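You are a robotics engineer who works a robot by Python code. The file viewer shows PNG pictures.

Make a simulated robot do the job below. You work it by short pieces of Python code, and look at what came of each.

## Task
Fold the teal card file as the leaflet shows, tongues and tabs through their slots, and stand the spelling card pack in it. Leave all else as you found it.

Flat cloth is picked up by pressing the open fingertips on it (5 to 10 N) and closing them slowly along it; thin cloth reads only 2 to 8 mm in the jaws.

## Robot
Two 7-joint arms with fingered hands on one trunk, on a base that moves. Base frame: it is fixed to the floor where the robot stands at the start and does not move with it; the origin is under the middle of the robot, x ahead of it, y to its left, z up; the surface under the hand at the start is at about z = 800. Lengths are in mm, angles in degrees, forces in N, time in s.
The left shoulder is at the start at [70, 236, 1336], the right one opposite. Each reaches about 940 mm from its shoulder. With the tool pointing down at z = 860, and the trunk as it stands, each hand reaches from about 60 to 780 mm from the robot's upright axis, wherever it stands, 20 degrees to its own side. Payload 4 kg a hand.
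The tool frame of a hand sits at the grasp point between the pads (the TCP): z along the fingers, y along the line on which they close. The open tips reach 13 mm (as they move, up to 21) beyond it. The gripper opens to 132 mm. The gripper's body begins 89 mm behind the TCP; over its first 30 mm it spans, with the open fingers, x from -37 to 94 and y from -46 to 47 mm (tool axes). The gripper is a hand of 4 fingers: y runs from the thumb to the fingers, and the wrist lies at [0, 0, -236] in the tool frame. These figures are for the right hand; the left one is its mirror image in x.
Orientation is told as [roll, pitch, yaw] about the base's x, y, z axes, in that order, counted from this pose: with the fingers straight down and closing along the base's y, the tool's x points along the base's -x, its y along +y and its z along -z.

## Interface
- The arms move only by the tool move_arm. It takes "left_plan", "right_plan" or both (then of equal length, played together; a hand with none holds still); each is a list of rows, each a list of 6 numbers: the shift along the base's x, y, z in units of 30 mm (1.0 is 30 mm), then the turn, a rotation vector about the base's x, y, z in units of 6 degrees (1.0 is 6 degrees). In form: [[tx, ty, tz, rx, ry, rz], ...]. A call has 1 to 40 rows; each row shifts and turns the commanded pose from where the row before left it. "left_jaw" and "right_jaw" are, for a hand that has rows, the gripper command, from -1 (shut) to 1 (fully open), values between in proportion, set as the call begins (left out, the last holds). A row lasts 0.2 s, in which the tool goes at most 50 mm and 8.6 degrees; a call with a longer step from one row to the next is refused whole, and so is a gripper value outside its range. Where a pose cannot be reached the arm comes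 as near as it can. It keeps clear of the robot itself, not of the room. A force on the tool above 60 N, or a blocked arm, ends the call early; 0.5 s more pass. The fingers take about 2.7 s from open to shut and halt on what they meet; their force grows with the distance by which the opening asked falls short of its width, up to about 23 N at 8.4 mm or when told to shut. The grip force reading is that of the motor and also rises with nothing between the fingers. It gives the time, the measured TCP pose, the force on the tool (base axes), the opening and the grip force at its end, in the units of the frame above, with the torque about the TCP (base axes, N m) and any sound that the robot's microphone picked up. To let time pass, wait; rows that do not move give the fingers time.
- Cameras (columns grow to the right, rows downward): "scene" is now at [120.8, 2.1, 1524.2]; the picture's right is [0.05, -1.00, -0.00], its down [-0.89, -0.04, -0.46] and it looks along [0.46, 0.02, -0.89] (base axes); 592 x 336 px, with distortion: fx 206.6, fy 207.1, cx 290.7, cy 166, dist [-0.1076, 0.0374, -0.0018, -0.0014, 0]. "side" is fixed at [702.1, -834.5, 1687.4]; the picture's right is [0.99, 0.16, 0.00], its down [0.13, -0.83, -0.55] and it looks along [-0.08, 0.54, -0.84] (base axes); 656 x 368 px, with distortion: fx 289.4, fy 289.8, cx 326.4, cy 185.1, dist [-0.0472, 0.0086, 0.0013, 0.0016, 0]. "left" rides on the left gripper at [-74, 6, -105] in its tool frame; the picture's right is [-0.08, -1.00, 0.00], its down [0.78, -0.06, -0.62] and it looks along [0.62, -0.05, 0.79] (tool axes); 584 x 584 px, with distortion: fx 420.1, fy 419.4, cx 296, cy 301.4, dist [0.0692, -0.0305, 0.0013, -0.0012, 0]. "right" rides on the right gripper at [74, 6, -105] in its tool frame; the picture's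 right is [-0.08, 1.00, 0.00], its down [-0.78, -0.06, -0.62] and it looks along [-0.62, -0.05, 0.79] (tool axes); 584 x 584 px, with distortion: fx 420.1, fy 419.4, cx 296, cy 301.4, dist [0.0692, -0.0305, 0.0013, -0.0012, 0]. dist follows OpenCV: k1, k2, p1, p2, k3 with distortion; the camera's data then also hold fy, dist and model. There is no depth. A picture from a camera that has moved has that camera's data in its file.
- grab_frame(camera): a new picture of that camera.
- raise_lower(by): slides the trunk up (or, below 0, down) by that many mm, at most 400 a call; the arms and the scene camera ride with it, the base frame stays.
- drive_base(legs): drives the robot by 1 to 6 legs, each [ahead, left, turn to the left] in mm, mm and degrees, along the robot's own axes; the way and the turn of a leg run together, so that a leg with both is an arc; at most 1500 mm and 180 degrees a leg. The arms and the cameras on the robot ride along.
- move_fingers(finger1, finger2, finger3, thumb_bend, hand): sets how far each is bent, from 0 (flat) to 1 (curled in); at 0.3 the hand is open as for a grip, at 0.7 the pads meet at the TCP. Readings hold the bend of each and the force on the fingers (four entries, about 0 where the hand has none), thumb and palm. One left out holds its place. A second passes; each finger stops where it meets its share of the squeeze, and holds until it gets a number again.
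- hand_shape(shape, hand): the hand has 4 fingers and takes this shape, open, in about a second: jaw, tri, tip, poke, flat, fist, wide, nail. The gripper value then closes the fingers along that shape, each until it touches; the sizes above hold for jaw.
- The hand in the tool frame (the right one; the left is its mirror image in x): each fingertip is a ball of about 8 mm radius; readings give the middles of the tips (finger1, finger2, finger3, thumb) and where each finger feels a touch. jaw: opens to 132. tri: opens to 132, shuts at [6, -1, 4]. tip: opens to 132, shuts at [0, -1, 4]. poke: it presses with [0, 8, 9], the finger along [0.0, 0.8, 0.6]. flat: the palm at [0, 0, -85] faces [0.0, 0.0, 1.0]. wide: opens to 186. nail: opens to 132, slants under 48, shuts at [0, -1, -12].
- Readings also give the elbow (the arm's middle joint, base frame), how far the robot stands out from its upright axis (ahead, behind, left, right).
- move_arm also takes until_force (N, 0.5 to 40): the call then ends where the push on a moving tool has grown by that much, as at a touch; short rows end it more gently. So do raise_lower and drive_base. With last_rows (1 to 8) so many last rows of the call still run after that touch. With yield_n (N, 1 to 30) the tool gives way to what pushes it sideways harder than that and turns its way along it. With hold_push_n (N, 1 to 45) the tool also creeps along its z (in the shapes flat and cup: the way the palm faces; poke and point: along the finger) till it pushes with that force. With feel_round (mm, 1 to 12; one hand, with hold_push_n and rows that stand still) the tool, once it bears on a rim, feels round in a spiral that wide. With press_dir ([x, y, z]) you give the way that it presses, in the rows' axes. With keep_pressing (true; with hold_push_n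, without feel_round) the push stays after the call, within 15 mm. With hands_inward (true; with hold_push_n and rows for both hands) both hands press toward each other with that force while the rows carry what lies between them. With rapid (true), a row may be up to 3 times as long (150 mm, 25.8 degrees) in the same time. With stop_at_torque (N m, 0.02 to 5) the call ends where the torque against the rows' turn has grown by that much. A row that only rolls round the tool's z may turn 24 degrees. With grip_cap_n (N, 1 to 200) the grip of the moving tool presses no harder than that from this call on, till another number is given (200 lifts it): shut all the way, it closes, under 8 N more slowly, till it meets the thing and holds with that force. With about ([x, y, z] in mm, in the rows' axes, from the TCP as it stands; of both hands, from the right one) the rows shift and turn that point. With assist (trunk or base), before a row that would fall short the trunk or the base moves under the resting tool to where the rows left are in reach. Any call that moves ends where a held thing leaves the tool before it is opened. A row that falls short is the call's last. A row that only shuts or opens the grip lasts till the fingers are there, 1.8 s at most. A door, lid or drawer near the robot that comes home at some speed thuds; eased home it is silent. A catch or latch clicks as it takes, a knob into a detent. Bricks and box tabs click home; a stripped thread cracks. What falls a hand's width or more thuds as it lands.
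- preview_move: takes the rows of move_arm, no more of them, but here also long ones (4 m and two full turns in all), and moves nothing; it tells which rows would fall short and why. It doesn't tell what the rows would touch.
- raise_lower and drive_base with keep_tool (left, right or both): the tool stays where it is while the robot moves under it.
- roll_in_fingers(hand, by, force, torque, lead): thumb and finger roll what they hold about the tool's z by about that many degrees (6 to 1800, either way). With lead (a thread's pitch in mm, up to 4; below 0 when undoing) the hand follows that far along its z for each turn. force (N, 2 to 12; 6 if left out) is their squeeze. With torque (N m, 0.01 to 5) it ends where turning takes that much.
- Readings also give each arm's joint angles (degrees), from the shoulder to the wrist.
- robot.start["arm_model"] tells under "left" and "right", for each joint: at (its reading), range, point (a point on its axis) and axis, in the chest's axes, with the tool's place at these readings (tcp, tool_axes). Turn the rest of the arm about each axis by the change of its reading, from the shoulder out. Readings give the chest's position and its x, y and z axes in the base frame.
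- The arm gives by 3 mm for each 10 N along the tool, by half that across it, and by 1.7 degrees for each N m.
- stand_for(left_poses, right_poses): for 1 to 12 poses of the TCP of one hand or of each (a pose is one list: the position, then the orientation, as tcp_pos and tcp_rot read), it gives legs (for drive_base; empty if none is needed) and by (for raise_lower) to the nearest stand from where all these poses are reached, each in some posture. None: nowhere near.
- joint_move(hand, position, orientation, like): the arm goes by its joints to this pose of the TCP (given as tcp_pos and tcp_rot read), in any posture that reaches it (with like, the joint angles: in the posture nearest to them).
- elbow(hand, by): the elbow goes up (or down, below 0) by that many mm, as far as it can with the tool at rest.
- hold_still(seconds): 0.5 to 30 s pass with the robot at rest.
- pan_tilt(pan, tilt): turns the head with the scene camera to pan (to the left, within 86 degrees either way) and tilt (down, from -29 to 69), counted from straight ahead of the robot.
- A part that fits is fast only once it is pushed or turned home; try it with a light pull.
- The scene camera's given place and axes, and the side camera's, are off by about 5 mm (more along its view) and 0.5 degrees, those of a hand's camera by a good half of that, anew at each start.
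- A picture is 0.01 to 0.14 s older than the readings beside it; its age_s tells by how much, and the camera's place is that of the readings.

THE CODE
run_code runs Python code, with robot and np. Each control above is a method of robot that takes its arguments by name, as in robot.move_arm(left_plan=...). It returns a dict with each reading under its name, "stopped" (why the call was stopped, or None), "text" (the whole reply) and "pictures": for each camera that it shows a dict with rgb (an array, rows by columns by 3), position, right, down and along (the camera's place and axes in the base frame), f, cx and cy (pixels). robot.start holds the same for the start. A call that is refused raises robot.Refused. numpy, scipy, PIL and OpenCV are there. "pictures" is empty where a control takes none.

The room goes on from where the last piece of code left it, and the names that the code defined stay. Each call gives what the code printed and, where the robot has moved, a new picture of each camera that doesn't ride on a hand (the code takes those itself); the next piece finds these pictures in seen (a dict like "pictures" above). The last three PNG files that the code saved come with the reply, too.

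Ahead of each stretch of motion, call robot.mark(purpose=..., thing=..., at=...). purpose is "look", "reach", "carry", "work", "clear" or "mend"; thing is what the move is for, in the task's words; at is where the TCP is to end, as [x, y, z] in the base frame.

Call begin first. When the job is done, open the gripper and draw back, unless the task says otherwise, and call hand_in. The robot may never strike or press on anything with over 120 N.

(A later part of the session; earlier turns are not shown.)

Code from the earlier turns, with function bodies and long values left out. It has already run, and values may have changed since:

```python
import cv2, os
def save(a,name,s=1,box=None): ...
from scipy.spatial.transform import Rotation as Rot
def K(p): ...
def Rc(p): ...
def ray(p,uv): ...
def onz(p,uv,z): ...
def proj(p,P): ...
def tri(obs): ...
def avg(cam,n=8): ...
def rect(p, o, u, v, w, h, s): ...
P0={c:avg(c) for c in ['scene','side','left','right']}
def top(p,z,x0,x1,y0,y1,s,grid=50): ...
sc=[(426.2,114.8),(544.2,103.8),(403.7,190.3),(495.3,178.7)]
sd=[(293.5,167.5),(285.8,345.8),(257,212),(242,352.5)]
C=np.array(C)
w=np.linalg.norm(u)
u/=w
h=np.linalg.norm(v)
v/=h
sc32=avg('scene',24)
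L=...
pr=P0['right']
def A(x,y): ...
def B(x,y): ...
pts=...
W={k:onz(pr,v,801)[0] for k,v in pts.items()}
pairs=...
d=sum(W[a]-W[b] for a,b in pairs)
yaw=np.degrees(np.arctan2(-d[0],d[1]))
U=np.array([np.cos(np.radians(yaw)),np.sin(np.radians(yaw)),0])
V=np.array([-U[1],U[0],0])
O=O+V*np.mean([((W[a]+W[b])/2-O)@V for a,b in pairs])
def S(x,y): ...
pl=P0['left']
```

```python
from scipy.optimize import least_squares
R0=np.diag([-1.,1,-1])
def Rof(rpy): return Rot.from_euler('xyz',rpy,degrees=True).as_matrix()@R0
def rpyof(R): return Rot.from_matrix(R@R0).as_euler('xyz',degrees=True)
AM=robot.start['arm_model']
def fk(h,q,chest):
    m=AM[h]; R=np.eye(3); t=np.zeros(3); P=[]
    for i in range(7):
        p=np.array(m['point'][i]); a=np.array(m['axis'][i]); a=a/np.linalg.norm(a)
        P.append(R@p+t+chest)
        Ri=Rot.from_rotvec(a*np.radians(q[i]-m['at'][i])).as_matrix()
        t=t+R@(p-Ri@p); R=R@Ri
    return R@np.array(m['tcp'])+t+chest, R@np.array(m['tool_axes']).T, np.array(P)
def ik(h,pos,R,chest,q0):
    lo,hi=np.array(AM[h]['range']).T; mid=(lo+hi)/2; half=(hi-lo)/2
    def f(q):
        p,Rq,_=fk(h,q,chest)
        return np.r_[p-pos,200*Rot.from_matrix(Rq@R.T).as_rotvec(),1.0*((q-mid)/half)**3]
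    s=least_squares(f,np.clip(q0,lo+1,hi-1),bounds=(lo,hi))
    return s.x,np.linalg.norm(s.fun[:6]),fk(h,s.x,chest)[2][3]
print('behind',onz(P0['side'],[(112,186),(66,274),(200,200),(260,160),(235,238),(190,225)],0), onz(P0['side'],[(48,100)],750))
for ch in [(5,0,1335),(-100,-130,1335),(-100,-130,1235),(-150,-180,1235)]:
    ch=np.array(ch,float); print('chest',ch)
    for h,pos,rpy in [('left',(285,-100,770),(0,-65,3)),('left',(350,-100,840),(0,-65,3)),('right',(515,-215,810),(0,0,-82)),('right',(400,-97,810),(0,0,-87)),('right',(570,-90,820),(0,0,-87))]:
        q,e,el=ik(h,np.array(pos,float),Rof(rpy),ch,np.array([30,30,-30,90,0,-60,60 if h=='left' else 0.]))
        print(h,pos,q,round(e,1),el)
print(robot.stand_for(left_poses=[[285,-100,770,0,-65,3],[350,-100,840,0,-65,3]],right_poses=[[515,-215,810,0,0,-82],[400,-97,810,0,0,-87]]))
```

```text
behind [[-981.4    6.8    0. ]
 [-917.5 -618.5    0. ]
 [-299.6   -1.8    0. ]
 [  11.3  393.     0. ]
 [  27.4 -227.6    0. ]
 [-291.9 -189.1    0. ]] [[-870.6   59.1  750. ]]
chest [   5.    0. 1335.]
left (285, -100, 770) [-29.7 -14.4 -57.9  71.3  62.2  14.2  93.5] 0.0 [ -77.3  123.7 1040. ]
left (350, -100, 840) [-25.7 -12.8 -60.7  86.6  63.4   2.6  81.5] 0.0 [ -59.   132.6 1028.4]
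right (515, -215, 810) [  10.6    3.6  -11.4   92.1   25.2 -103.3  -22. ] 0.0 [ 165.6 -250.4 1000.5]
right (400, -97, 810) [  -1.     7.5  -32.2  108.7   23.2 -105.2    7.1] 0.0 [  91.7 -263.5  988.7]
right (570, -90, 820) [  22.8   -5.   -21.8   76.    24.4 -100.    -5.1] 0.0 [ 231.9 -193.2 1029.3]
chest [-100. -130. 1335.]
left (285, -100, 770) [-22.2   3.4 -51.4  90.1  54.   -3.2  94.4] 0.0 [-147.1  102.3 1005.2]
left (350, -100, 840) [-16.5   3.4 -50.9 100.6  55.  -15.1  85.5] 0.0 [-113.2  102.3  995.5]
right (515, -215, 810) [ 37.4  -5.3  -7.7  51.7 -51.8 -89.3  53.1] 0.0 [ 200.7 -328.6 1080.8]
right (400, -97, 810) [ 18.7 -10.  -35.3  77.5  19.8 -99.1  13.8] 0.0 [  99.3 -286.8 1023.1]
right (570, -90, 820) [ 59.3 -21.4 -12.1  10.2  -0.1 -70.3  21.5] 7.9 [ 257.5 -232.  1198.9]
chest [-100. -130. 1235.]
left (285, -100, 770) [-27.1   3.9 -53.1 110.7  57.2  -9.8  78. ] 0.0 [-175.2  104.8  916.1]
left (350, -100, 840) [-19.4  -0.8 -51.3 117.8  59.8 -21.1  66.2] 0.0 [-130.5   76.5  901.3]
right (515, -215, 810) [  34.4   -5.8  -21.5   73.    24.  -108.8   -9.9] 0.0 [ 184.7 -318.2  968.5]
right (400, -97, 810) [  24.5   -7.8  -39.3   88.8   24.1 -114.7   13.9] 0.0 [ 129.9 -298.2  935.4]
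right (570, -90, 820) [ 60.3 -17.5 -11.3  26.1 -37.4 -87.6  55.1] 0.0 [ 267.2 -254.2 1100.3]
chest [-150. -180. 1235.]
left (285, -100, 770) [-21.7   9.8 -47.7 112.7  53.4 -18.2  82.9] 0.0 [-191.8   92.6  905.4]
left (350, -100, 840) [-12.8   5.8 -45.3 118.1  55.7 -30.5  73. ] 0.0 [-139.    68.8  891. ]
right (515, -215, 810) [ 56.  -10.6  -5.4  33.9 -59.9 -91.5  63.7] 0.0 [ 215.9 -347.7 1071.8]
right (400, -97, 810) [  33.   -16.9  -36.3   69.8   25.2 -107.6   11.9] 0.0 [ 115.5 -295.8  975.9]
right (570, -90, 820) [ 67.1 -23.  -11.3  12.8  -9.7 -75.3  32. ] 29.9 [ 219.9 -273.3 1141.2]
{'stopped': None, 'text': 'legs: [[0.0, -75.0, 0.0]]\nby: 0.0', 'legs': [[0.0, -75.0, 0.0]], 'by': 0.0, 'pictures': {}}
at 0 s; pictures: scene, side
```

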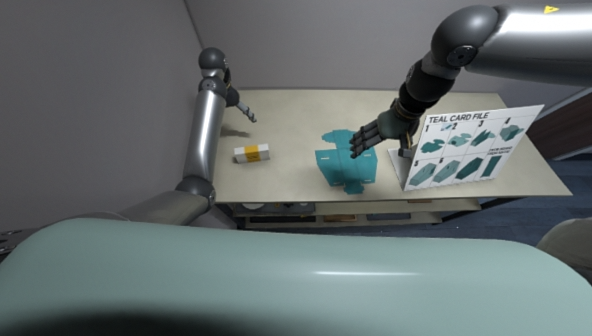

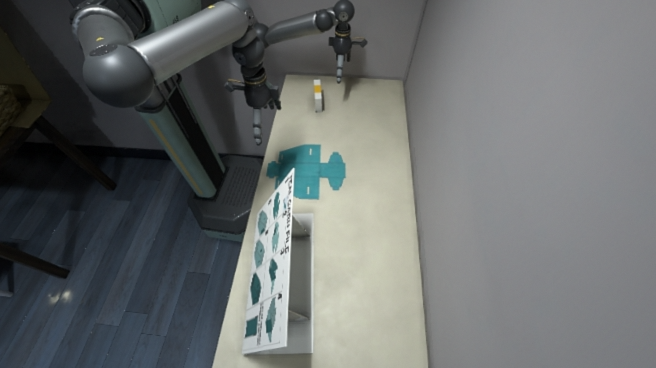

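```python
ST=dict(robot.start)
def show(r,hands=('left','right'),extra=()):
    global ST
    ST=r
    print('t',r.get('clock'),'stopped',r.get('stopped'))
    for h in hands:
        print(h,r[h+'_tcp_pos'],r[h+'_tcp_rot'],'F',r[h+'_contact_force'],'T',r[h+'_torque'],'w',r[h+'_gripper_width'],'g',r[h+'_grip_force'],'ff',r[h+'_finger forces'])
        for e in extra: print('   ',e,r.get(h+'_'+e))
    known=set(robot.start.keys())
    for k in r:
        if k not in known: print('  +',k,r[k])
robot.mark(purpose='reach',thing='teal card file',at=[336,-353,1055])
r=robot.drive_base(legs=[[-90,-120,0]])
show(r); print(r['text'])
P1={c:avg(c) for c in ['scene','side','right','left']}
save(P1['right']['rgb'][::-1,::-1].copy(),'a.png',1.8)
save(P1['left']['rgb'],'b.png',1.5)
```

```text
t 2.0 stopped None
left [515.2, 110.3, 934.5] [0.1, 0.1, 0.0] F [0.3, 0.5, -0.3] T [-0.01, -0.03, 0.04] w 131.8 g 0.1 ff [0.0, 0.0, 0.0, 0.1, 0.0, 0.0]
right [338.4, -356.0, 1055.2] [0.1, 0.1, 0.0] F [0.0, 0.1, 0.2] T [-0.02, 0.0, 0.01] w 132.0 g 0.1 ff [0.1, 0.0, 0.0, 0.0, 0.0, 0.0]
clock: 2.0
left_tcp_pos: [515.2, 110.3, 934.5]
left_tcp_rot: [0.1, 0.1, 0.0]
left_contact_force: [0.3, 0.5, -0.3]
left_torque: [-0.01, -0.03, 0.04]
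left_gripper_width: 131.8
left_grip_force: 0.1
left_shape: jaw
left_bend: [0.3, 0.3, 0.3, 0.3]
left_finger forces: [0.0, 0.0, 0.0, 0.1, 0.0, 0.0]
left_fingertips: [[-23.2, 74.4, 5.0], [-0.5, 73.7, 5.1], [23.2, 73.7, 5.2], [-0.4, -76.5, 4.0]]
left_joint angles: [28.8, 1.8, -3.3, 86.7, 7.2, -115.5, 85.6]
left_elbow: [175.7, 121.7, 1045.3]
right_tcp_pos: [338.4, -356.0, 1055.2]
right_tcp_rot: [0.1, 0.1, 0.0]
right_contact_force: [0.0, 0.1, 0.2]
right_torque: [-0.02, 0.0, 0.01]
right_gripper_width: 132.0
right_grip_force: 0.1
right_shape: jaw
right_bend: [0.3, 0.3, 0.3, 0.3]
right_finger forces: [0.1, 0.0, 0.0, 0.0, 0.0, 0.0]
right_fingertips: [[23.6, 74.2, 4.9], [0.0, 73.6, 4.9], [-23.2, 74.3, 4.8], [0.0, -74.8, 3.7]]
right_joint angles: [106.2, 51.4, -103.1, 126.5, -83.7, 7.8, 74.5]
right_elbow: [214.2, -611.3, 1397.5]
trunk travel left (down, up): [-816.0, 124.0]
robot x, y, heading: [-89.9, -125.8, 0.3]
stands out: [705.0, 288.0, 318.0, 562.0]
chest position: [-84.6, -126.6, 1336.5]
chest axes: [[1.0, 0.0016, -0.0033], [-0.0016, 1.0, 0.0009], [0.0033, -0.0009, 1.0]]
head pan, tilt: [2.6, 62.3]
at 2 s; pictures: scene, side, a.png, b.png
```

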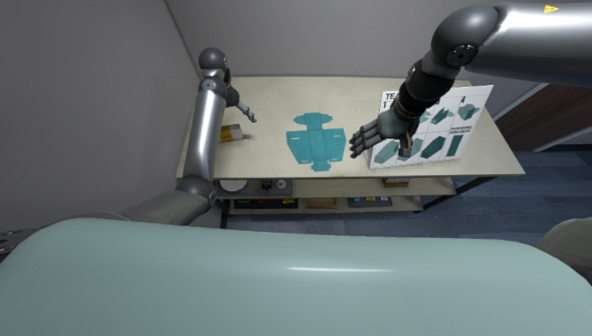

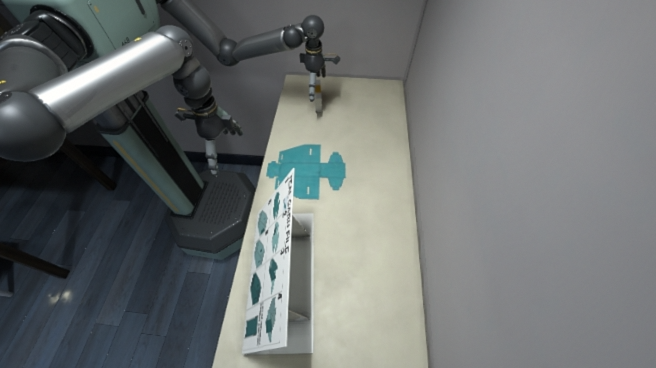

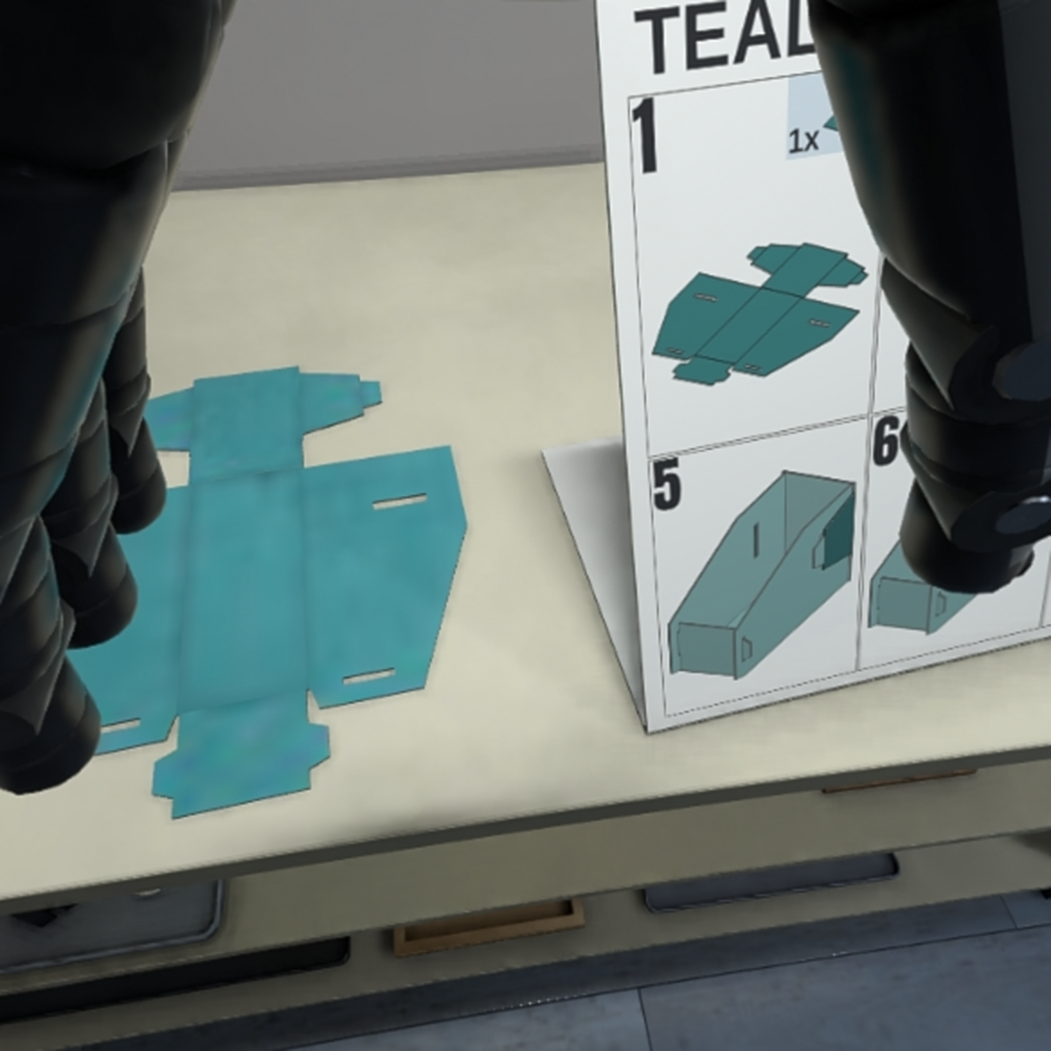

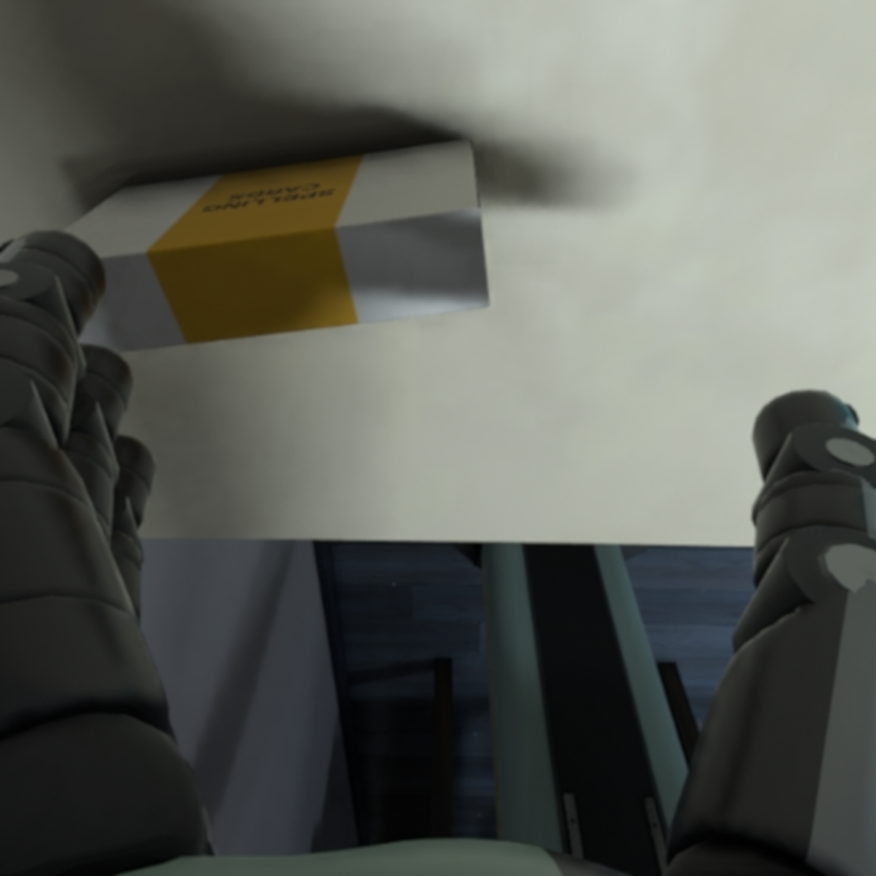

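```python
pr1=P1['right']; pl1=P1['left']
def F(x,y): return (583-(x/1.8-.25),583-(y/1.8-.25))
o1=dict(backTL=F(195,380),backTR=F(298,366),sideR_back=F(449,446),sideR_knee=F(468,526),sideR_f1=F(425,688),frontTL=F(173,819),frontTR=F(311,788),tabR_hi1=F(380,380))
for k,v in o1.items(): print(k,onz(pr1,v,801)[0],W[k],tri([(pr1,v),(pr,pts[k])]))
print('edge',onz(pr1,[F(0,897),F(500,819),F(1050,747)],800), onz(pl1,[(150/1.5,538/1.5),(750/1.5,547/1.5)],800))
def G(x,y): return (x/1.5-.17,y/1.5-.17)
for n,a,b in [('top far, band R',G(693,507),G(336,227)),('top near, band R',G(688,559),G(358,323)),('top far band L',G(549,521),G(147,253)),('top near band L',G(552,571),G(187,343)),('bot far R',G(728,381),G(471,142)),('bot far L',G(447,415),G(126,187))]:
    print(n,tri([(pl,a),(pl1,b)]))
save(top(pl1,800,330,600,0,300,2.5),'a.png')
```

```text
backTL [ 670.6 -160.9  801. ] [ 670.7 -159.6  801. ] (array([ 673.9, -159.1,  797.7]), [array([ 0.1, -0.2]), array([-0.1,  0.2])])
backTR [ 680.3 -229.1  801. ] [ 680.7 -228.5  801. ] (array([ 682.3, -228.5,  799.2]), [array([ 0., -0.]), array([-0.,  0.])])
sideR_back [ 596.5 -332.6  801. ] [ 597.6 -332.   801. ] (array([ 598.9, -332.6,  798.7]), [array([-0. ,  0.2]), array([ 0.1, -0.2])])
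sideR_knee [ 531.5 -342.5  801. ] [ 534.9 -341.   801. ] (array([ 537.7, -342.7,  793.9]), [array([-0.3,  0.7]), array([ 0.3, -0.8])])
sideR_f1 [ 431.  -317.1  801. ] [ 431.2 -315.9  801. ] (array([ 432. , -316.7,  798.4]), [array([ 0.2, -0.2]), array([-0.1,  0.3])])
frontTL [ 377.5 -204.5  801. ] [ 377.7 -203.6  801. ] (array([ 378. , -203.6,  799. ]), [array([ 0.2, -0.2]), array([-0.1,  0.3])])
frontTR [ 385.9 -264.6  801. ] [ 385.9 -263.6  801. ] (array([ 386.3, -264. ,  799. ]), [array([ 0.2, -0.2]), array([-0.2,  0.4])])
tabR_hi1 [ 661.9 -286.5  801. ] [ 660.9 -285.2  801. ] (array([ 663.6, -285.9,  798.8]), [array([ 0.2, -0.5]), array([-0.2,  0.5])])
edge [[ 352.3 -138.8  800. ]
 [ 365.4 -351.   800. ]
 [ 380.9 -612.2  800. ]] [[332.4 252.4 800. ]
 [351.4 -69.2 800. ]]
top far, band R (array([532.9, 139.3, 873.6]), [array([ 0.1, -0.2]), array([-0.2,  0.3])])
top near, band R (array([507. , 133.5, 874.6]), [array([-0.3,  0.4]), array([ 0.3, -0.5])])
top far band L (array([521.8, 188.9, 873.7]), [array([-0.1,  0.1]), array([ 0. , -0.1])])
top near band L (array([495.8, 183.1, 874.3]), [array([ 0. , -0.1]), array([-0.1,  0.1])])
bot far R (array([539.7, 101.8, 795.8]), [array([-0.6,  0.5]), array([ 0.6, -0.8])])
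bot far L (array([513.4, 225.2, 797.1]), [array([ 0.2, -0.4]), array([-0.4,  0.5])])
at 2 s; pictures: a.png
```

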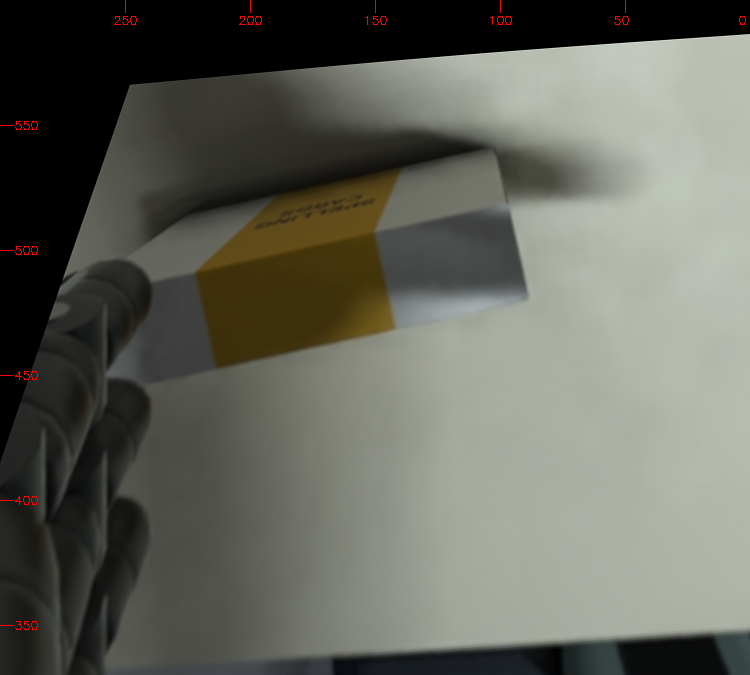

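```python
from scipy.spatial.transform import Slerp
from scipy.interpolate import PchipInterpolator
def cur(h): return np.array(ST[h+'_tcp_pos'],float),Rof(ST[h+'_tcp_rot'])
def rows_of(p0,R_0,poses):
    rows=[];p,R=p0,R_0
    for q,Rq in poses:
        rows.append([float(x) for x in np.r_[(q-p)/30,np.degrees(Rot.from_matrix(Rq@R.T).as_rotvec())/6]]); p,R=q,Rq
    return rows
def sample(p0,R_0,way,n=None,v=35,w=6.5,ease=True):
    # smooth path through waypoints [(pos,R or None)]
    Ps=[p0];Rs=[R_0]
    for p,R in way: Ps.append(np.array(p,float)); Rs.append(Rs[-1] if R is None else R)
    d=[max(np.linalg.norm(Ps[i+1]-Ps[i])/v,np.degrees(Rot.from_matrix(Rs[i+1]@Rs[i].T).magnitude())/w,1e-3) for i in range(len(way))]
    T=np.r_[0,np.cumsum(d)]
    if n is None: n=int(np.ceil(T[-1]))+(2 if ease else 0)
    sp=np.ones(n)
    if ease and n>=4: sp[[0,-1]]=.35; sp[[1,-2]]=.75
    t=np.clip(np.cumsum(sp)/sp.sum()*T[-1],0,T[-1])
    P=PchipInterpolator(T,np.array(Ps))(t); RR=Slerp(T,Rot.from_matrix(np.array(Rs)))(t).as_matrix()
    return list(zip(P,RR))
def plan(h,way,n=None,start=None,**k):
    p0,R_0=start or cur(h)
    return rows_of(p0,R_0,sample(p0,R_0,way,n,**k))
def both(wl,wr,**k):
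    n=max(len(plan('left',wl,**k)),len(plan('right',wr,**k)))
    return plan('left',wl,n,**k),plan('right',wr,n,**k)
def frame(O,yaw):
    c,s=np.cos(np.radians(yaw)),np.sin(np.radians(yaw))
    Rb=np.array([[c,-s,0],[s,c,0],[0,0,1]]); O=np.array(O,float)
    return lambda u,v,h: O+Rb@np.array([u,v,h],float)
B0=frame([432.2,-227.2,800],7.75)
B1=frame([314.6,-102.3,800],3.4)
wr=[(B0(90,0,55),Rof([0,0,-82.25]))]
wl=[((400,45,900),Rof([0,-28,1.5])),(B1(-85,76,35),Rof([0,-65,3.4]))]
pl_,pr_=both(wl,wr)
print(len(pl_),robot.preview_move(left_plan=pl_,right_plan=pr_)['text'])
```

```text
15 left hand would fall short: row 10, 11, 12, 13, 14, 15 (row 10: joint 3, 7 at its end (1 is at the shoulder); short by 9.0 mm and 2.0 degrees; another posture of the arm reaches the last pose; with assist the robot looks for a place from which the rows are in reach)
left fingertips at the last pose, as now bent (base frame): [[235.0, 45.0, 854.0], [225.0, 44.0, 833.0], [215.0, 44.0, 812.0], [233.0, -106.0, 834.0]]
right fingertips at the last pose, as now bent (base frame): [[591.0, -182.0, 850.0], [594.0, -205.0, 850.0], [597.0, -227.0, 850.0], [446.0, -225.0, 851.0]]
at 2 s; pictures: scene, side
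```

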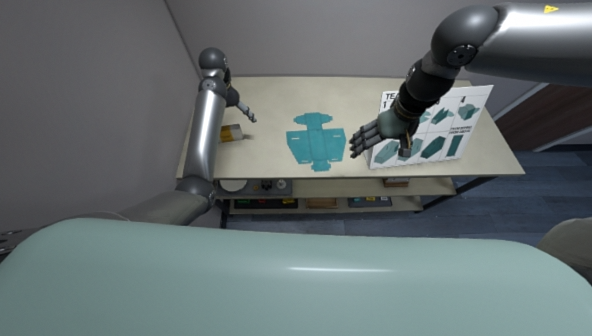

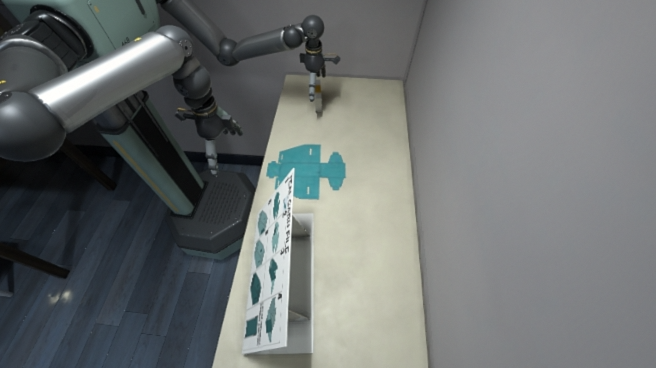

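```python
def pv(**k):
    t=robot.preview_move(**k)['text']; return [l for l in t.split('\n') if 'fingertips' not in l]
for sl in (25,35,45):
  for mid in [((400,45,900),-28),((450,70,920),-50),((330,20,900),-20)]:
    wl=[(mid[0],Rof([0,mid[1],1.5])),(B1(-85,76,35),Rof([0,sl-90,3.4]))]
    print(sl,mid,pv(left_plan=plan('left',wl)))
ch=np.array(ST['chest position'])
q=np.array(ST['left_joint angles'])
wl=[((400,45,900),Rof([0,-28,1.5])),(B1(-85,76,35),Rof([0,-65,3.4]))]
for p,R in sample(*cur('left'),wl):
    q,e,el=ik('left',p,R,ch,q); print(p,q,round(e,1),el)
```

```text
25 ((400, 45, 900), -28) ['left hand would fall short: row 9, 10, 11, 12, 13 (row 9: joint 3, 7 at its end (1 is at the shoulder); short by 21.0 mm and 4.0 degrees; another posture of the arm reaches the last pose; with assist the robot looks for a place from which the rows are in reach)']
25 ((450, 70, 920), -50) ['every row is in reach']
25 ((330, 20, 900), -20) ['left hand would fall short: row 10, 11, 12, 13, 14, 15 (row 10: joint 7 at its end (1 is at the shoulder); short by 18.0 mm and 6.0 degrees; another posture of the arm reaches the last pose; with assist the robot looks for a place from which the rows are in reach)']
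35 ((400, 45, 900), -28) ['left hand would fall short: row 10, 11, 12, 13 (row 10: joint 3, 7 at its end (1 is at the shoulder); short by 33.0 mm and 5.0 degrees; another posture of the arm reaches the last pose; with assist the robot looks for a place from which the rows are in reach)']
35 ((450, 70, 920), -50) ['every row is in reach']
35 ((330, 20, 900), -20) ['left hand would fall short: row 10, 11, 12, 13 (row 10: joint 7 at its end (1 is at the shoulder); short by 19.0 mm and 5.0 degrees; another posture of the arm reaches the last pose; with assist the robot looks for a place from which the rows are in reach)']
45 ((400, 45, 900), -28) ['left hand would fall short: row 10, 11, 12, 13 (row 10: joint 3, 7 at its end (1 is at the shoulder); short by 6.0 mm and 1.0 degrees; another posture of the arm reaches the last pose; with assist the robot looks for a place from which the rows are in reach)']
45 ((450, 70, 920), -50) ['every row is in reach']
45 ((330, 20, 900), -20) ['left hand would fall short: row 9, 10, 11, 12 (row 9: joint 7 at its end (1 is at the shoulder); short by 6.0 mm and 1.0 degrees; another posture of the arm reaches the last pose; with assist the robot looks for a place from which the rows are in reach)']
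[507.3 105.3 932.4] [  26.9    4.2   -8.4   89.1   17.5 -114.5   80. ] 0.0 [ 166.2  130.4 1042.1]
[490.1  94.7 927.7] [  21.5    5.2  -10.9   96.6   20.4 -112.1   80.5] 0.0 [ 137.5  134.8 1026.3]
[466.6  80.9 920.9] [  14.6    7.2  -15.   105.4   24.9 -107.7   81.5] 0.0 [  98.6  145.3 1010.5]
[442.5  67.3 913.6] [   8.2   10.4  -20.2  112.9   30.  -101.9   83.2] 0.0 [  60.1  161.8 1001.2]
[417.8  54.1 905.8] [  2.5  15.1 -26.7 119.   35.  -94.5  86.4] 0.0 [ 24.6 186.2 999.4]
[392.5  41.3 897.5] [ -1.1  22.4 -35.9 123.7  40.2 -86.1  92.7] 0.0 [   1.1  225.  1008.3]
[366.6  28.7 888.7] [  6.   36.5 -57.6 126.5  48.6 -79.  107.8] 0.0 [  29.5  294.8 1045.2]
[340.1  16.3 879.3] [-19.7   8.5 -36.5 127.2  59.4 -55.9  63.8] 0.0 [-111.3  142.6 1002. ]
[313.    4.2 869.3] [-25.5  12.8 -41.6 126.7  56.1 -43.1  73. ] 0.0 [-144.5  166.4 1016.3]
[285.3  -7.6 858.8] [-29.8  15.4 -46.2 124.   55.7 -29.8  79. ] 0.0 [-168.7  180.2 1029.6]
[257.1 -19.1 847.8] [-33.3  16.4 -49.7 119.4  56.1 -16.5  83.9] 0.0 [-187.8  184.4 1040.7]
[235.4 -27.6 839.1] [-35.5  15.9 -51.4 114.7  56.5  -6.6  87.3] 0.0 [-200.4  181.1 1047.4]
[225.2 -31.5 835. ] [-36.5  15.4 -51.9 112.2  56.6  -2.1  88.9] 0.0 [-206.   177.7 1050.2]
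at 2 s; pictures: scene, side
```

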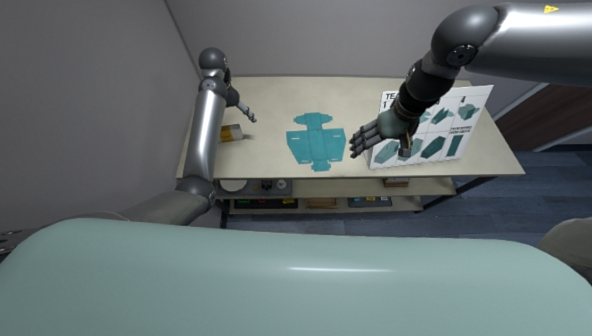

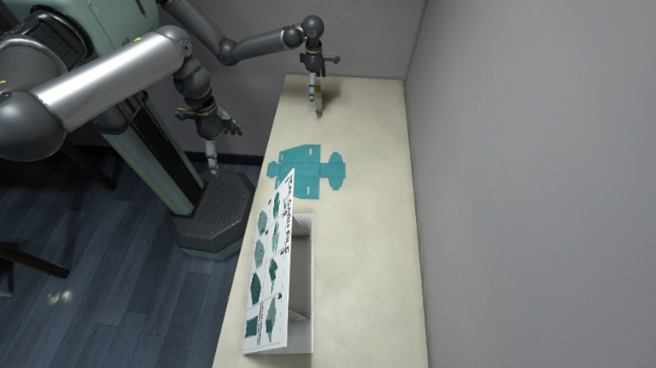

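```python
RL=Rof([0,-65,3.4])
wl=[((450,70,920),Rof([0,-50,1.5])),(B1(-85,76,35),RL)]
test=pv(left_plan=plan('left',wl+[(B1(-80,76,-25),None),(B1(-38,76,-25),None),(B1(5,76,38),None),(B1(-30,0,-30),None),(B1(35,0,40),None)]))
print(test)
pl_,pr_=both(wl,wr)
t=pv(left_plan=pl_,right_plan=pr_); print(len(pl_),t)
if all('short' not in x for x in t):
    robot.mark(purpose='reach',thing='teal card file',at=[float(x) for x in wr[-1][0]])
    r=robot.move_arm(left_plan=pl_,right_plan=pr_,right_jaw=-0.9)
    show(r,extra=('fingertips','joint angles','elbow','bend'))
    P2={c:avg(c) for c in ['scene','side','right','left']}
    save(P2['right']['rgb'],'a.png',1.5)
    save(P2['left']['rgb'],'b.png',1.5)
    save(P2['side']['rgb'],'c.png',5,(170,40,370,240))
```

```text
['every row is in reach']
18 ['every row is in reach']
t 6.6 stopped None
left [224.0, -31.5, 834.7] [-0.2, -64.8, 3.5] F [0.2, 0.2, -0.9] T [0.01, 0.07, 0.02] w 131.8 g 0.1 ff [0.0, 0.0, 0.1, 0.0, 0.0, 0.0]
    fingertips [[-23.2, 74.4, 5.0], [-0.5, 73.7, 5.1], [23.2, 73.7, 5.2], [-0.4, -76.5, 4.0]]
    joint angles [-38.8, 13.8, -49.4, 113.0, 53.7, -0.9, 87.5]
    elbow [-215.5, 169.5, 1056.4]
    bend [0.3, 0.3, 0.3, 0.3]
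right [518.5, -216.4, 855.9] [-0.3, -0.2, -82.1] F [0.6, 0.3, -0.1] T [-0.02, -0.04, 0.0] w 7.6 g 0.0 ff [0.0, 0.1, 0.1, 0.0, 0.1, 0.0]
    fingertips [[22.9, 11.0, 5.6], [0.3, 11.1, 5.1], [-22.5, 11.0, 4.2], [0.2, -13.2, 3.2]]
    joint angles [83.0, 10.1, -112.0, 60.6, -66.6, 4.9, 135.1]
    elbow [325.3, -394.2, 1282.4]
    bend [0.68, 0.68, 0.68, 0.68]
  + left joints allow a turn about the tool's z of [270.0, -90.0]
  + right joints allow a turn about the tool's z of [50.0, -330.0]
at 7 s; pictures: scene, side, a.png, b.png, c.png
```

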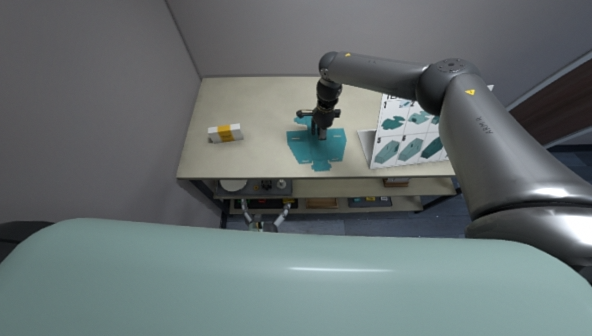

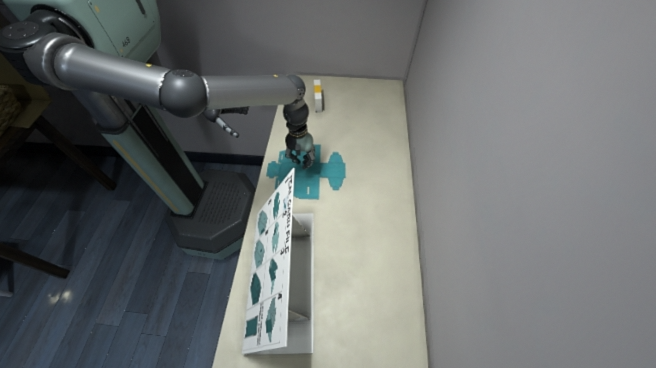

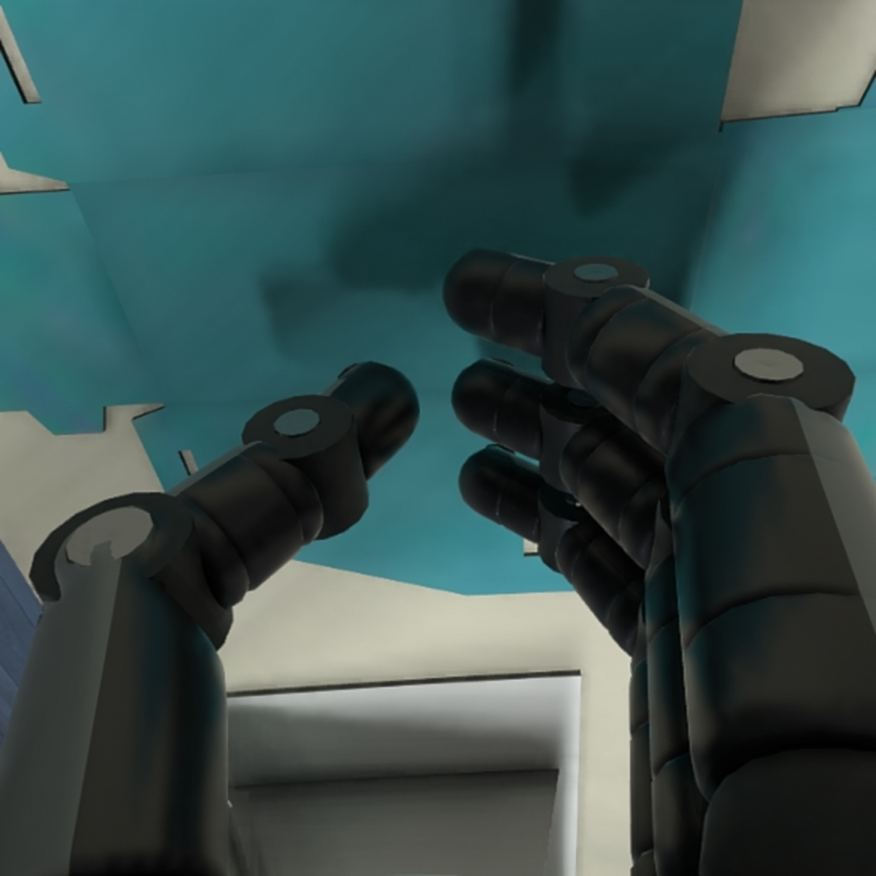

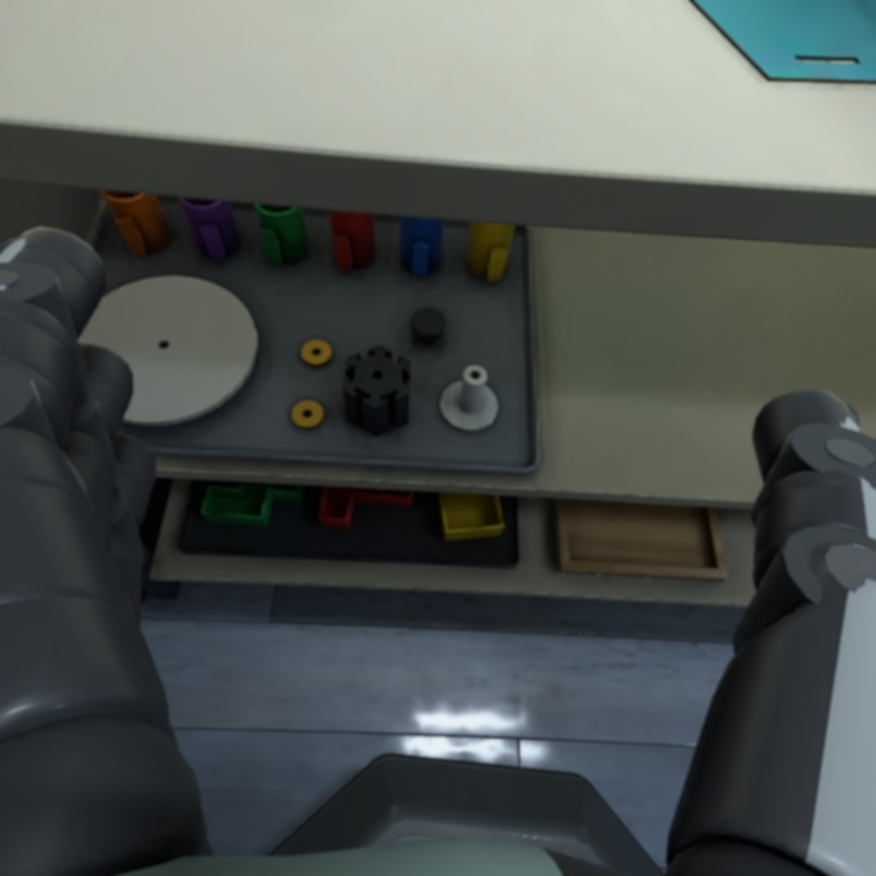

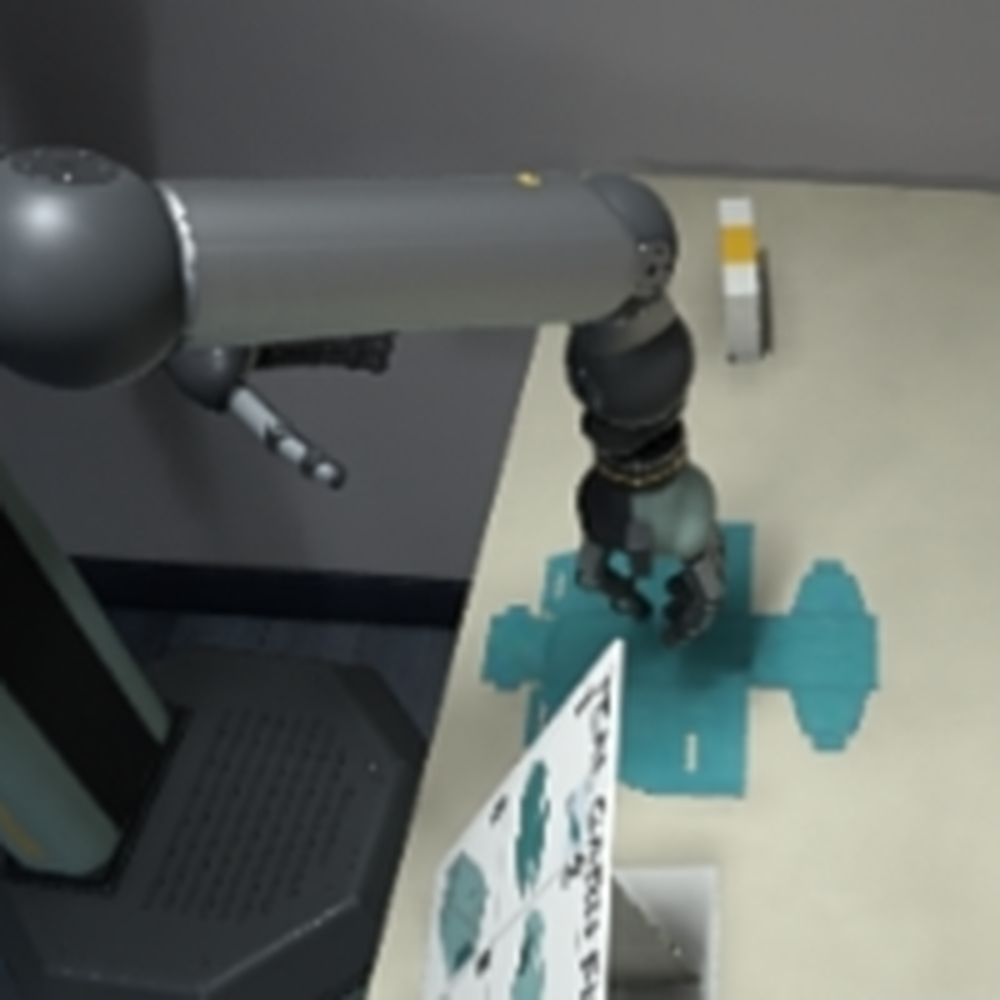

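```python
def totool(h,P,st=None):
    st=st or ST
    p=np.array(st[h+'_tcp_pos']);R=Rof(st[h+'_tcp_rot']); return (np.array(P)-p)@R
def camtool(h,p):
    R=Rof(ST[h+'_tcp_rot']); q=dict(p); q['position']=totool(h,p['position'])
    for k in ('right','down','along'): q[k]=p[k]@R
    return q
def onplane(p,uv,P,n):
    d=ray(p,uv); n=np.array(n,float); t=((np.array(P,float)-p['position'])@n)/(d@n); return p['position']+d*t[:,None]
cr=camtool('right',P2['right']); cl=camtool('left',P2['left'])
print(cr['position'],cl['position'])
for xs in (10,11,12):
    print(xs,'thumb',onplane(cr,[G(297,422),G(110,535)],[xs,0,0],[1,0,0]).tolist().__repr__()[:0],onplane(cr,[G(297,422),G(110,535)],[xs,0,0],[1,0,0]).ravel(),'f1',onplane(cr,[G(595,273),G(768,364)],[23+xs-1,0,0],[1,0,0]).ravel(),'open thumb',onplane(cl,[G(850,452),G(851,567)],[-xs,0,0],[1,0,0]).ravel())
im=P2['right']['rgb'].copy(); im=cv2.resize((255*(im/255.)**.7).astype(np.uint8),None,fx=2,fy=2,interpolation=cv2.INTER_CUBIC)
def ball(im,c,P,r,s,col=(255,255,0)):
    uv=proj(c,P)[0]; d=np.linalg.norm(np.array(P)-c['position'])
    cv2.circle(im,tuple(((uv+.5)*s-.5).round().astype(int).tolist()),int(c['f']*r/d*s),col,1)
for t in ST['right_fingertips']: ball(im,cr,t,8,2)
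OUT=[(-50.5,30.4),(-41.5,30.4),(-37.5,40),(-22.4,40),(-18.4,30.4),(0,30.6),(0,32),(-12.6,36),(-12.6,88),(86.4,127),(150,127),(150,34.5),(179,34.8),(189,75),(195.5,75),(198.5,88.3),(219.3,88.3),(223,75),(229,75),(239,34.8),(246,34.8)]
def poly(im,c,P,s,col=(255,0,0),closed=True):
    P=np.array(P,float); Q=[]
    n=len(P)
    for i in range(n if closed else n-1):
        for t in np.linspace(0,1,6): Q.append(P[i]*(1-t)+P[(i+1)%n]*t)
    Q=np.array(Q); cc=(Q-c['position'])@Rc(c).T
    ok=(cc[:,2]>5)&((cc[:,0]**2+cc[:,1]**2)/np.maximum(cc[:,2],1e-3)**2<(1.3 if c['f']>400 else 3))
    uv=((proj(c,Q)+.5)*s-.5)
    for i in range(len(Q)-1):
        if ok[i] and ok[i+1]: cv2.line(im,tuple((uv[i]*16).round().astype(int).tolist()),tuple((uv[i+1]*16).round().astype(int).tolist()),col,1,cv2.LINE_AA,4)
poly(im,P2['right'],[B0(u,v,1) for u,v in OUT]+[B0(u,-v,1) for u,v in OUT[::-1]],2)
save(im,'a.png')
```

```text
[  73.8    6.  -105.9] [ -74.7    6.1 -103.8]
10 thumb  [ 10.  -25.4 -12.7  10.  -48.1 -39. ] f1 [ 32.   27.1  -8.2  32.   41.8 -39. ] open thumb [-10.  -71.4 -13.6 -10.  -57.  -41.7]
11 thumb  [ 11.  -24.9 -14.1  11.  -47.3 -40. ] f1 [ 33.   26.6 -10.5  33.   41.  -40.6] open thumb [-11.  -70.2 -15.  -11.  -56.  -42.6]
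12 thumb  [ 12.  -24.4 -15.6  12.  -46.4 -41.1] f1 [ 34.   26.1 -12.8  34.   40.1 -42.2] open thumb [-12.  -69.  -16.4 -12.  -55.1 -43.6]
at 7 s; pictures: a.png
```

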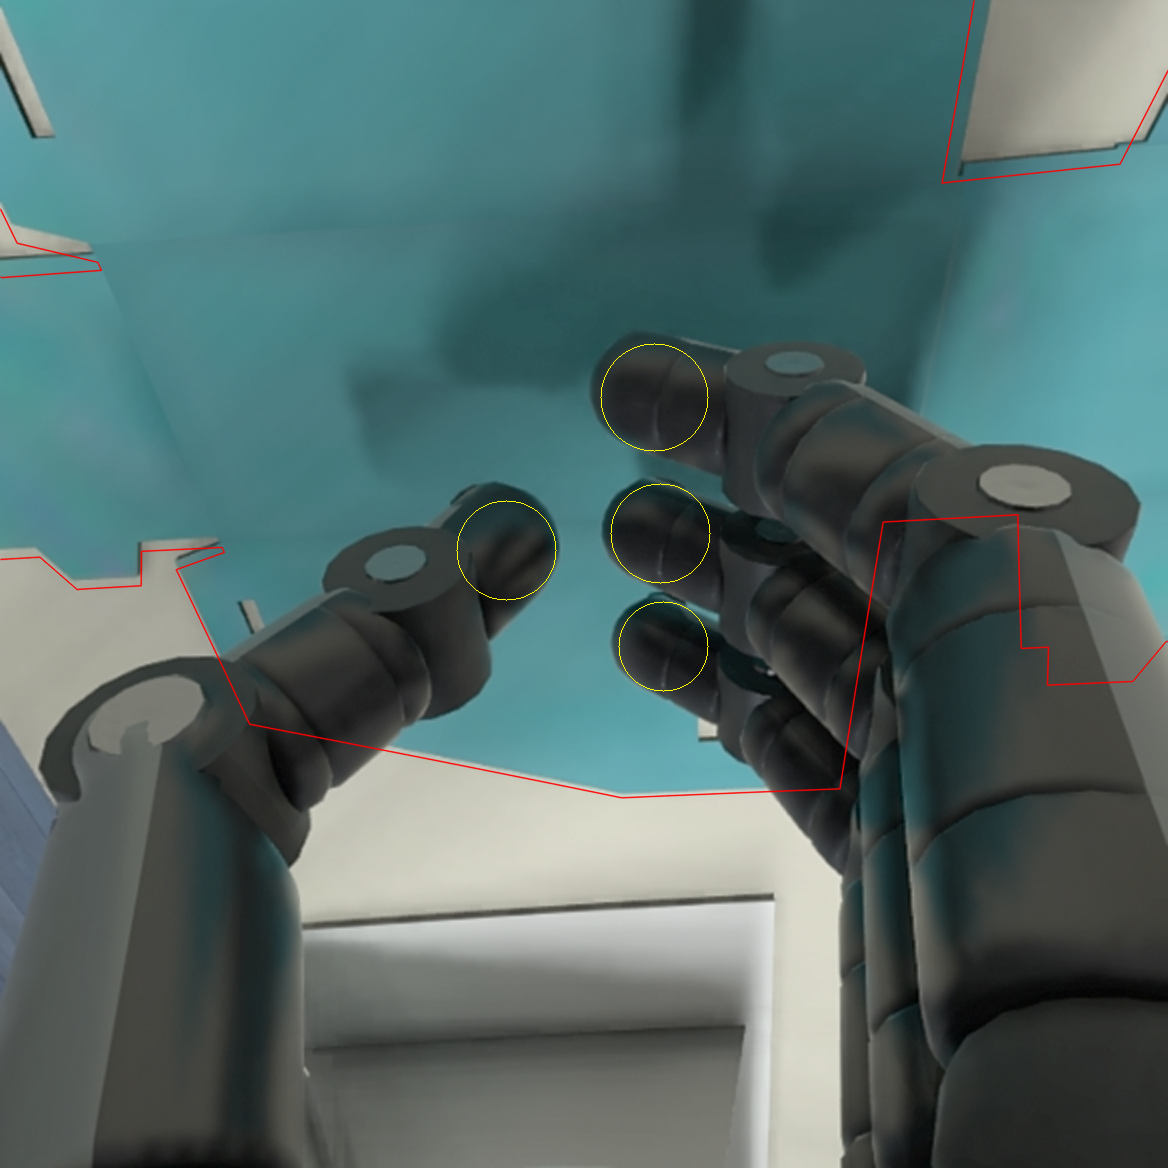

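```python
p,R=cur('right')
tgt=B0(90,0,0)
robot.mark(purpose='reach',thing='teal card file',at=[float(tgt[0]),float(tgt[1]),814.])
rows=rows_of(p,R,[(np.array([tgt[0],tgt[1],z]),Rof([0,0,-82.25])) for z in (848,840,832,826,822,819,817,815,813,811,809,807)])
r=robot.move_arm(right_plan=rows,until_force=4)
show(r,('right',),extra=('fingertips',)); print(r['text'][:300])
P3={c:avg(c) for c in ['right']}; S3=r
save(P3['right']['rgb'],'a.png',1.5)
```

```text
t 9.5 stopped stopped in row 10 (right hand): the force on the tool changed by as much as was asked; the commanded pose now lies on the row's line, as far along as the tool got
right [522.8, -212.8, 815.9] [0.2, 0.2, -82.1] F [0.3, 0.5, 1.0] T [0.03, 0.03, -0.04] w 7.6 g 0.1 ff [0.0, 0.0, 0.0, 0.0, 0.3, 0.0]
    fingertips [[22.9, 11.0, 5.6], [0.3, 11.1, 5.1], [-22.5, 11.0, 4.2], [0.2, -13.2, 3.2]]
  + right joints allow a turn about the tool's z of [60.0, -330.0]
  + stopped in row 10 (right hand) the force on the tool changed by as much as was asked; the commanded pose now lies on the row's line, as far along as the tool got
clock: 9.5
left_tcp_pos: [223.7, -31.4, 834.6]
left_tcp_rot: [-0.2, -64.8, 3.5]
left_contact_force: [-0.3, 0.1, -0.7]
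left_torque: [0.0, -0.03, -0.03]
left_gripper_width: 131.8
left_grip_force: 0.0
left_shape: jaw
left_bend: [0.3, 0.3, 0.3, 0.3]
left_finger forces: [0.0, 0.0, 0.0, 0.1, 0.0, 0.0]
lef
at 9 s; pictures: scene, side, a.png
```

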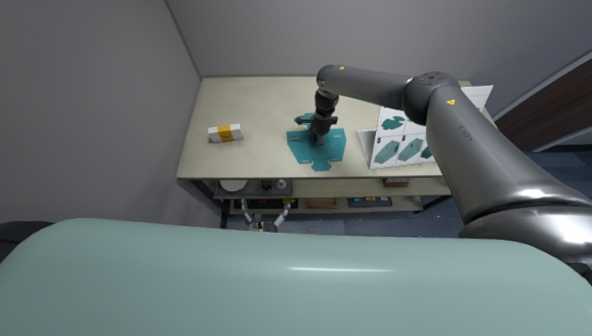

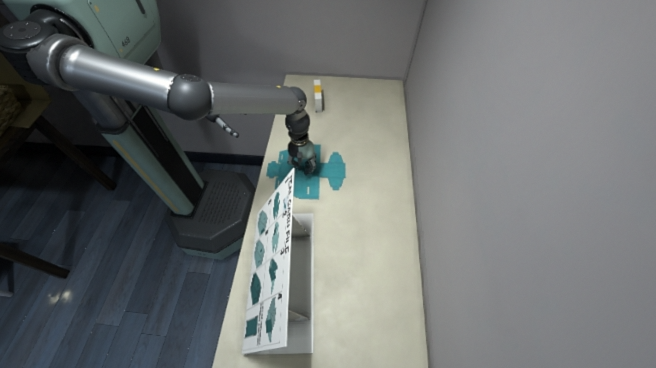

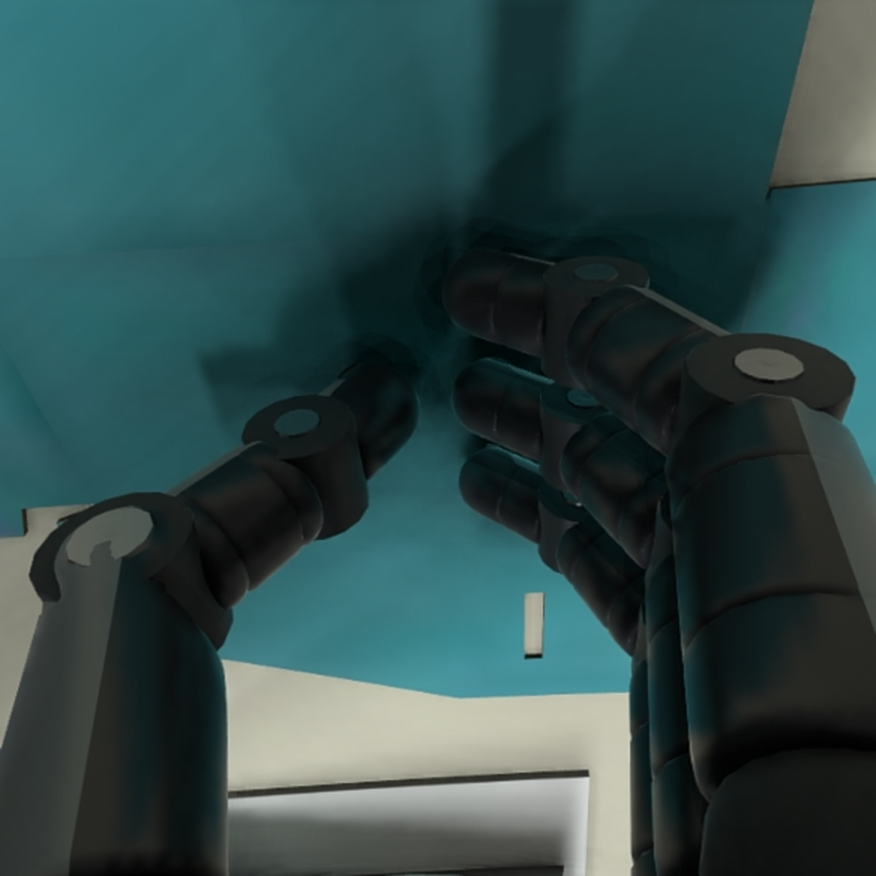

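```python
def loc(B,P):
    O=B(0,0,0); Rb=np.array([B(1,0,0)-O,B(0,1,0)-O,B(0,0,1)-O]); return (np.array(P,float)-O)@Rb.T
p,R=cur('right'); l=loc(B0,p); print(l)
tgt=B1(*l); Rt=Rot.from_euler('z',-4.35,degrees=True).as_matrix()@R
robot.mark(purpose='work',thing='teal card file',at=[float(x) for x in tgt])
rows=[[0]*6]*3+plan('right',[(tgt,Rt)],v=15)
r=robot.move_arm(right_plan=rows,hold_push_n=6,keep_pressing=True)
show(r,extra=('fingertips',))
P4={c:avg(c) for c in ['scene','side','right','left']}; S4=r
def big(p,s=2,g=.7): return cv2.resize((255*(p['rgb']/255.)**g).astype(np.uint8),None,fx=s,fy=s,interpolation=cv2.INTER_CUBIC)
im=big(P4['left']); poly(im,P4['left'],[B1(u,v,1) for u,v in OUT]+[B1(u,-v,1) for u,v in OUT[::-1]],2); save(im,'a.png')
im=big(P4['right']); poly(im,P4['right'],[B1(u,v,1) for u,v in OUT]+[B1(u,-v,1) for u,v in OUT[::-1]],2); save(im,'b.png',.7)
```

```text
[91.7  2.1 15.9]
t 13.4 stopped None
left [223.5, -31.4, 834.6] [-0.2, -64.8, 3.5] F [0.2, -0.2, -0.5] T [0.02, 0.01, 0.02] w 131.8 g 0.0 ff [0.0, 0.0, 0.0, 0.0, 0.0, 0.1]
    fingertips [[-23.2, 74.4, 5.0], [-0.5, 73.7, 5.1], [23.2, 73.7, 5.2], [-0.4, -76.5, 4.0]]
right [407.0, -95.6, 816.5] [0.2, -0.3, -86.8] F [1.8, -2.2, 5.8] T [-0.07, 0.08, 0.02] w 7.6 g 0.0 ff [0.0, 0.0, 0.0, 0.0, 6.8, 0.0]
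    fingertips [[22.9, 11.0, 5.6], [0.3, 11.1, 5.1], [-22.5, 11.0, 4.2], [0.2, -13.2, 3.2]]
  + right_still pressing with 6
  + right_touch [None, None, None, [1.6, -14.3, 14.8]]
  + right joints allow a turn about the tool's z of [20.0, -350.0]
at 13 s; pictures: scene, side, a.png, b.png
```

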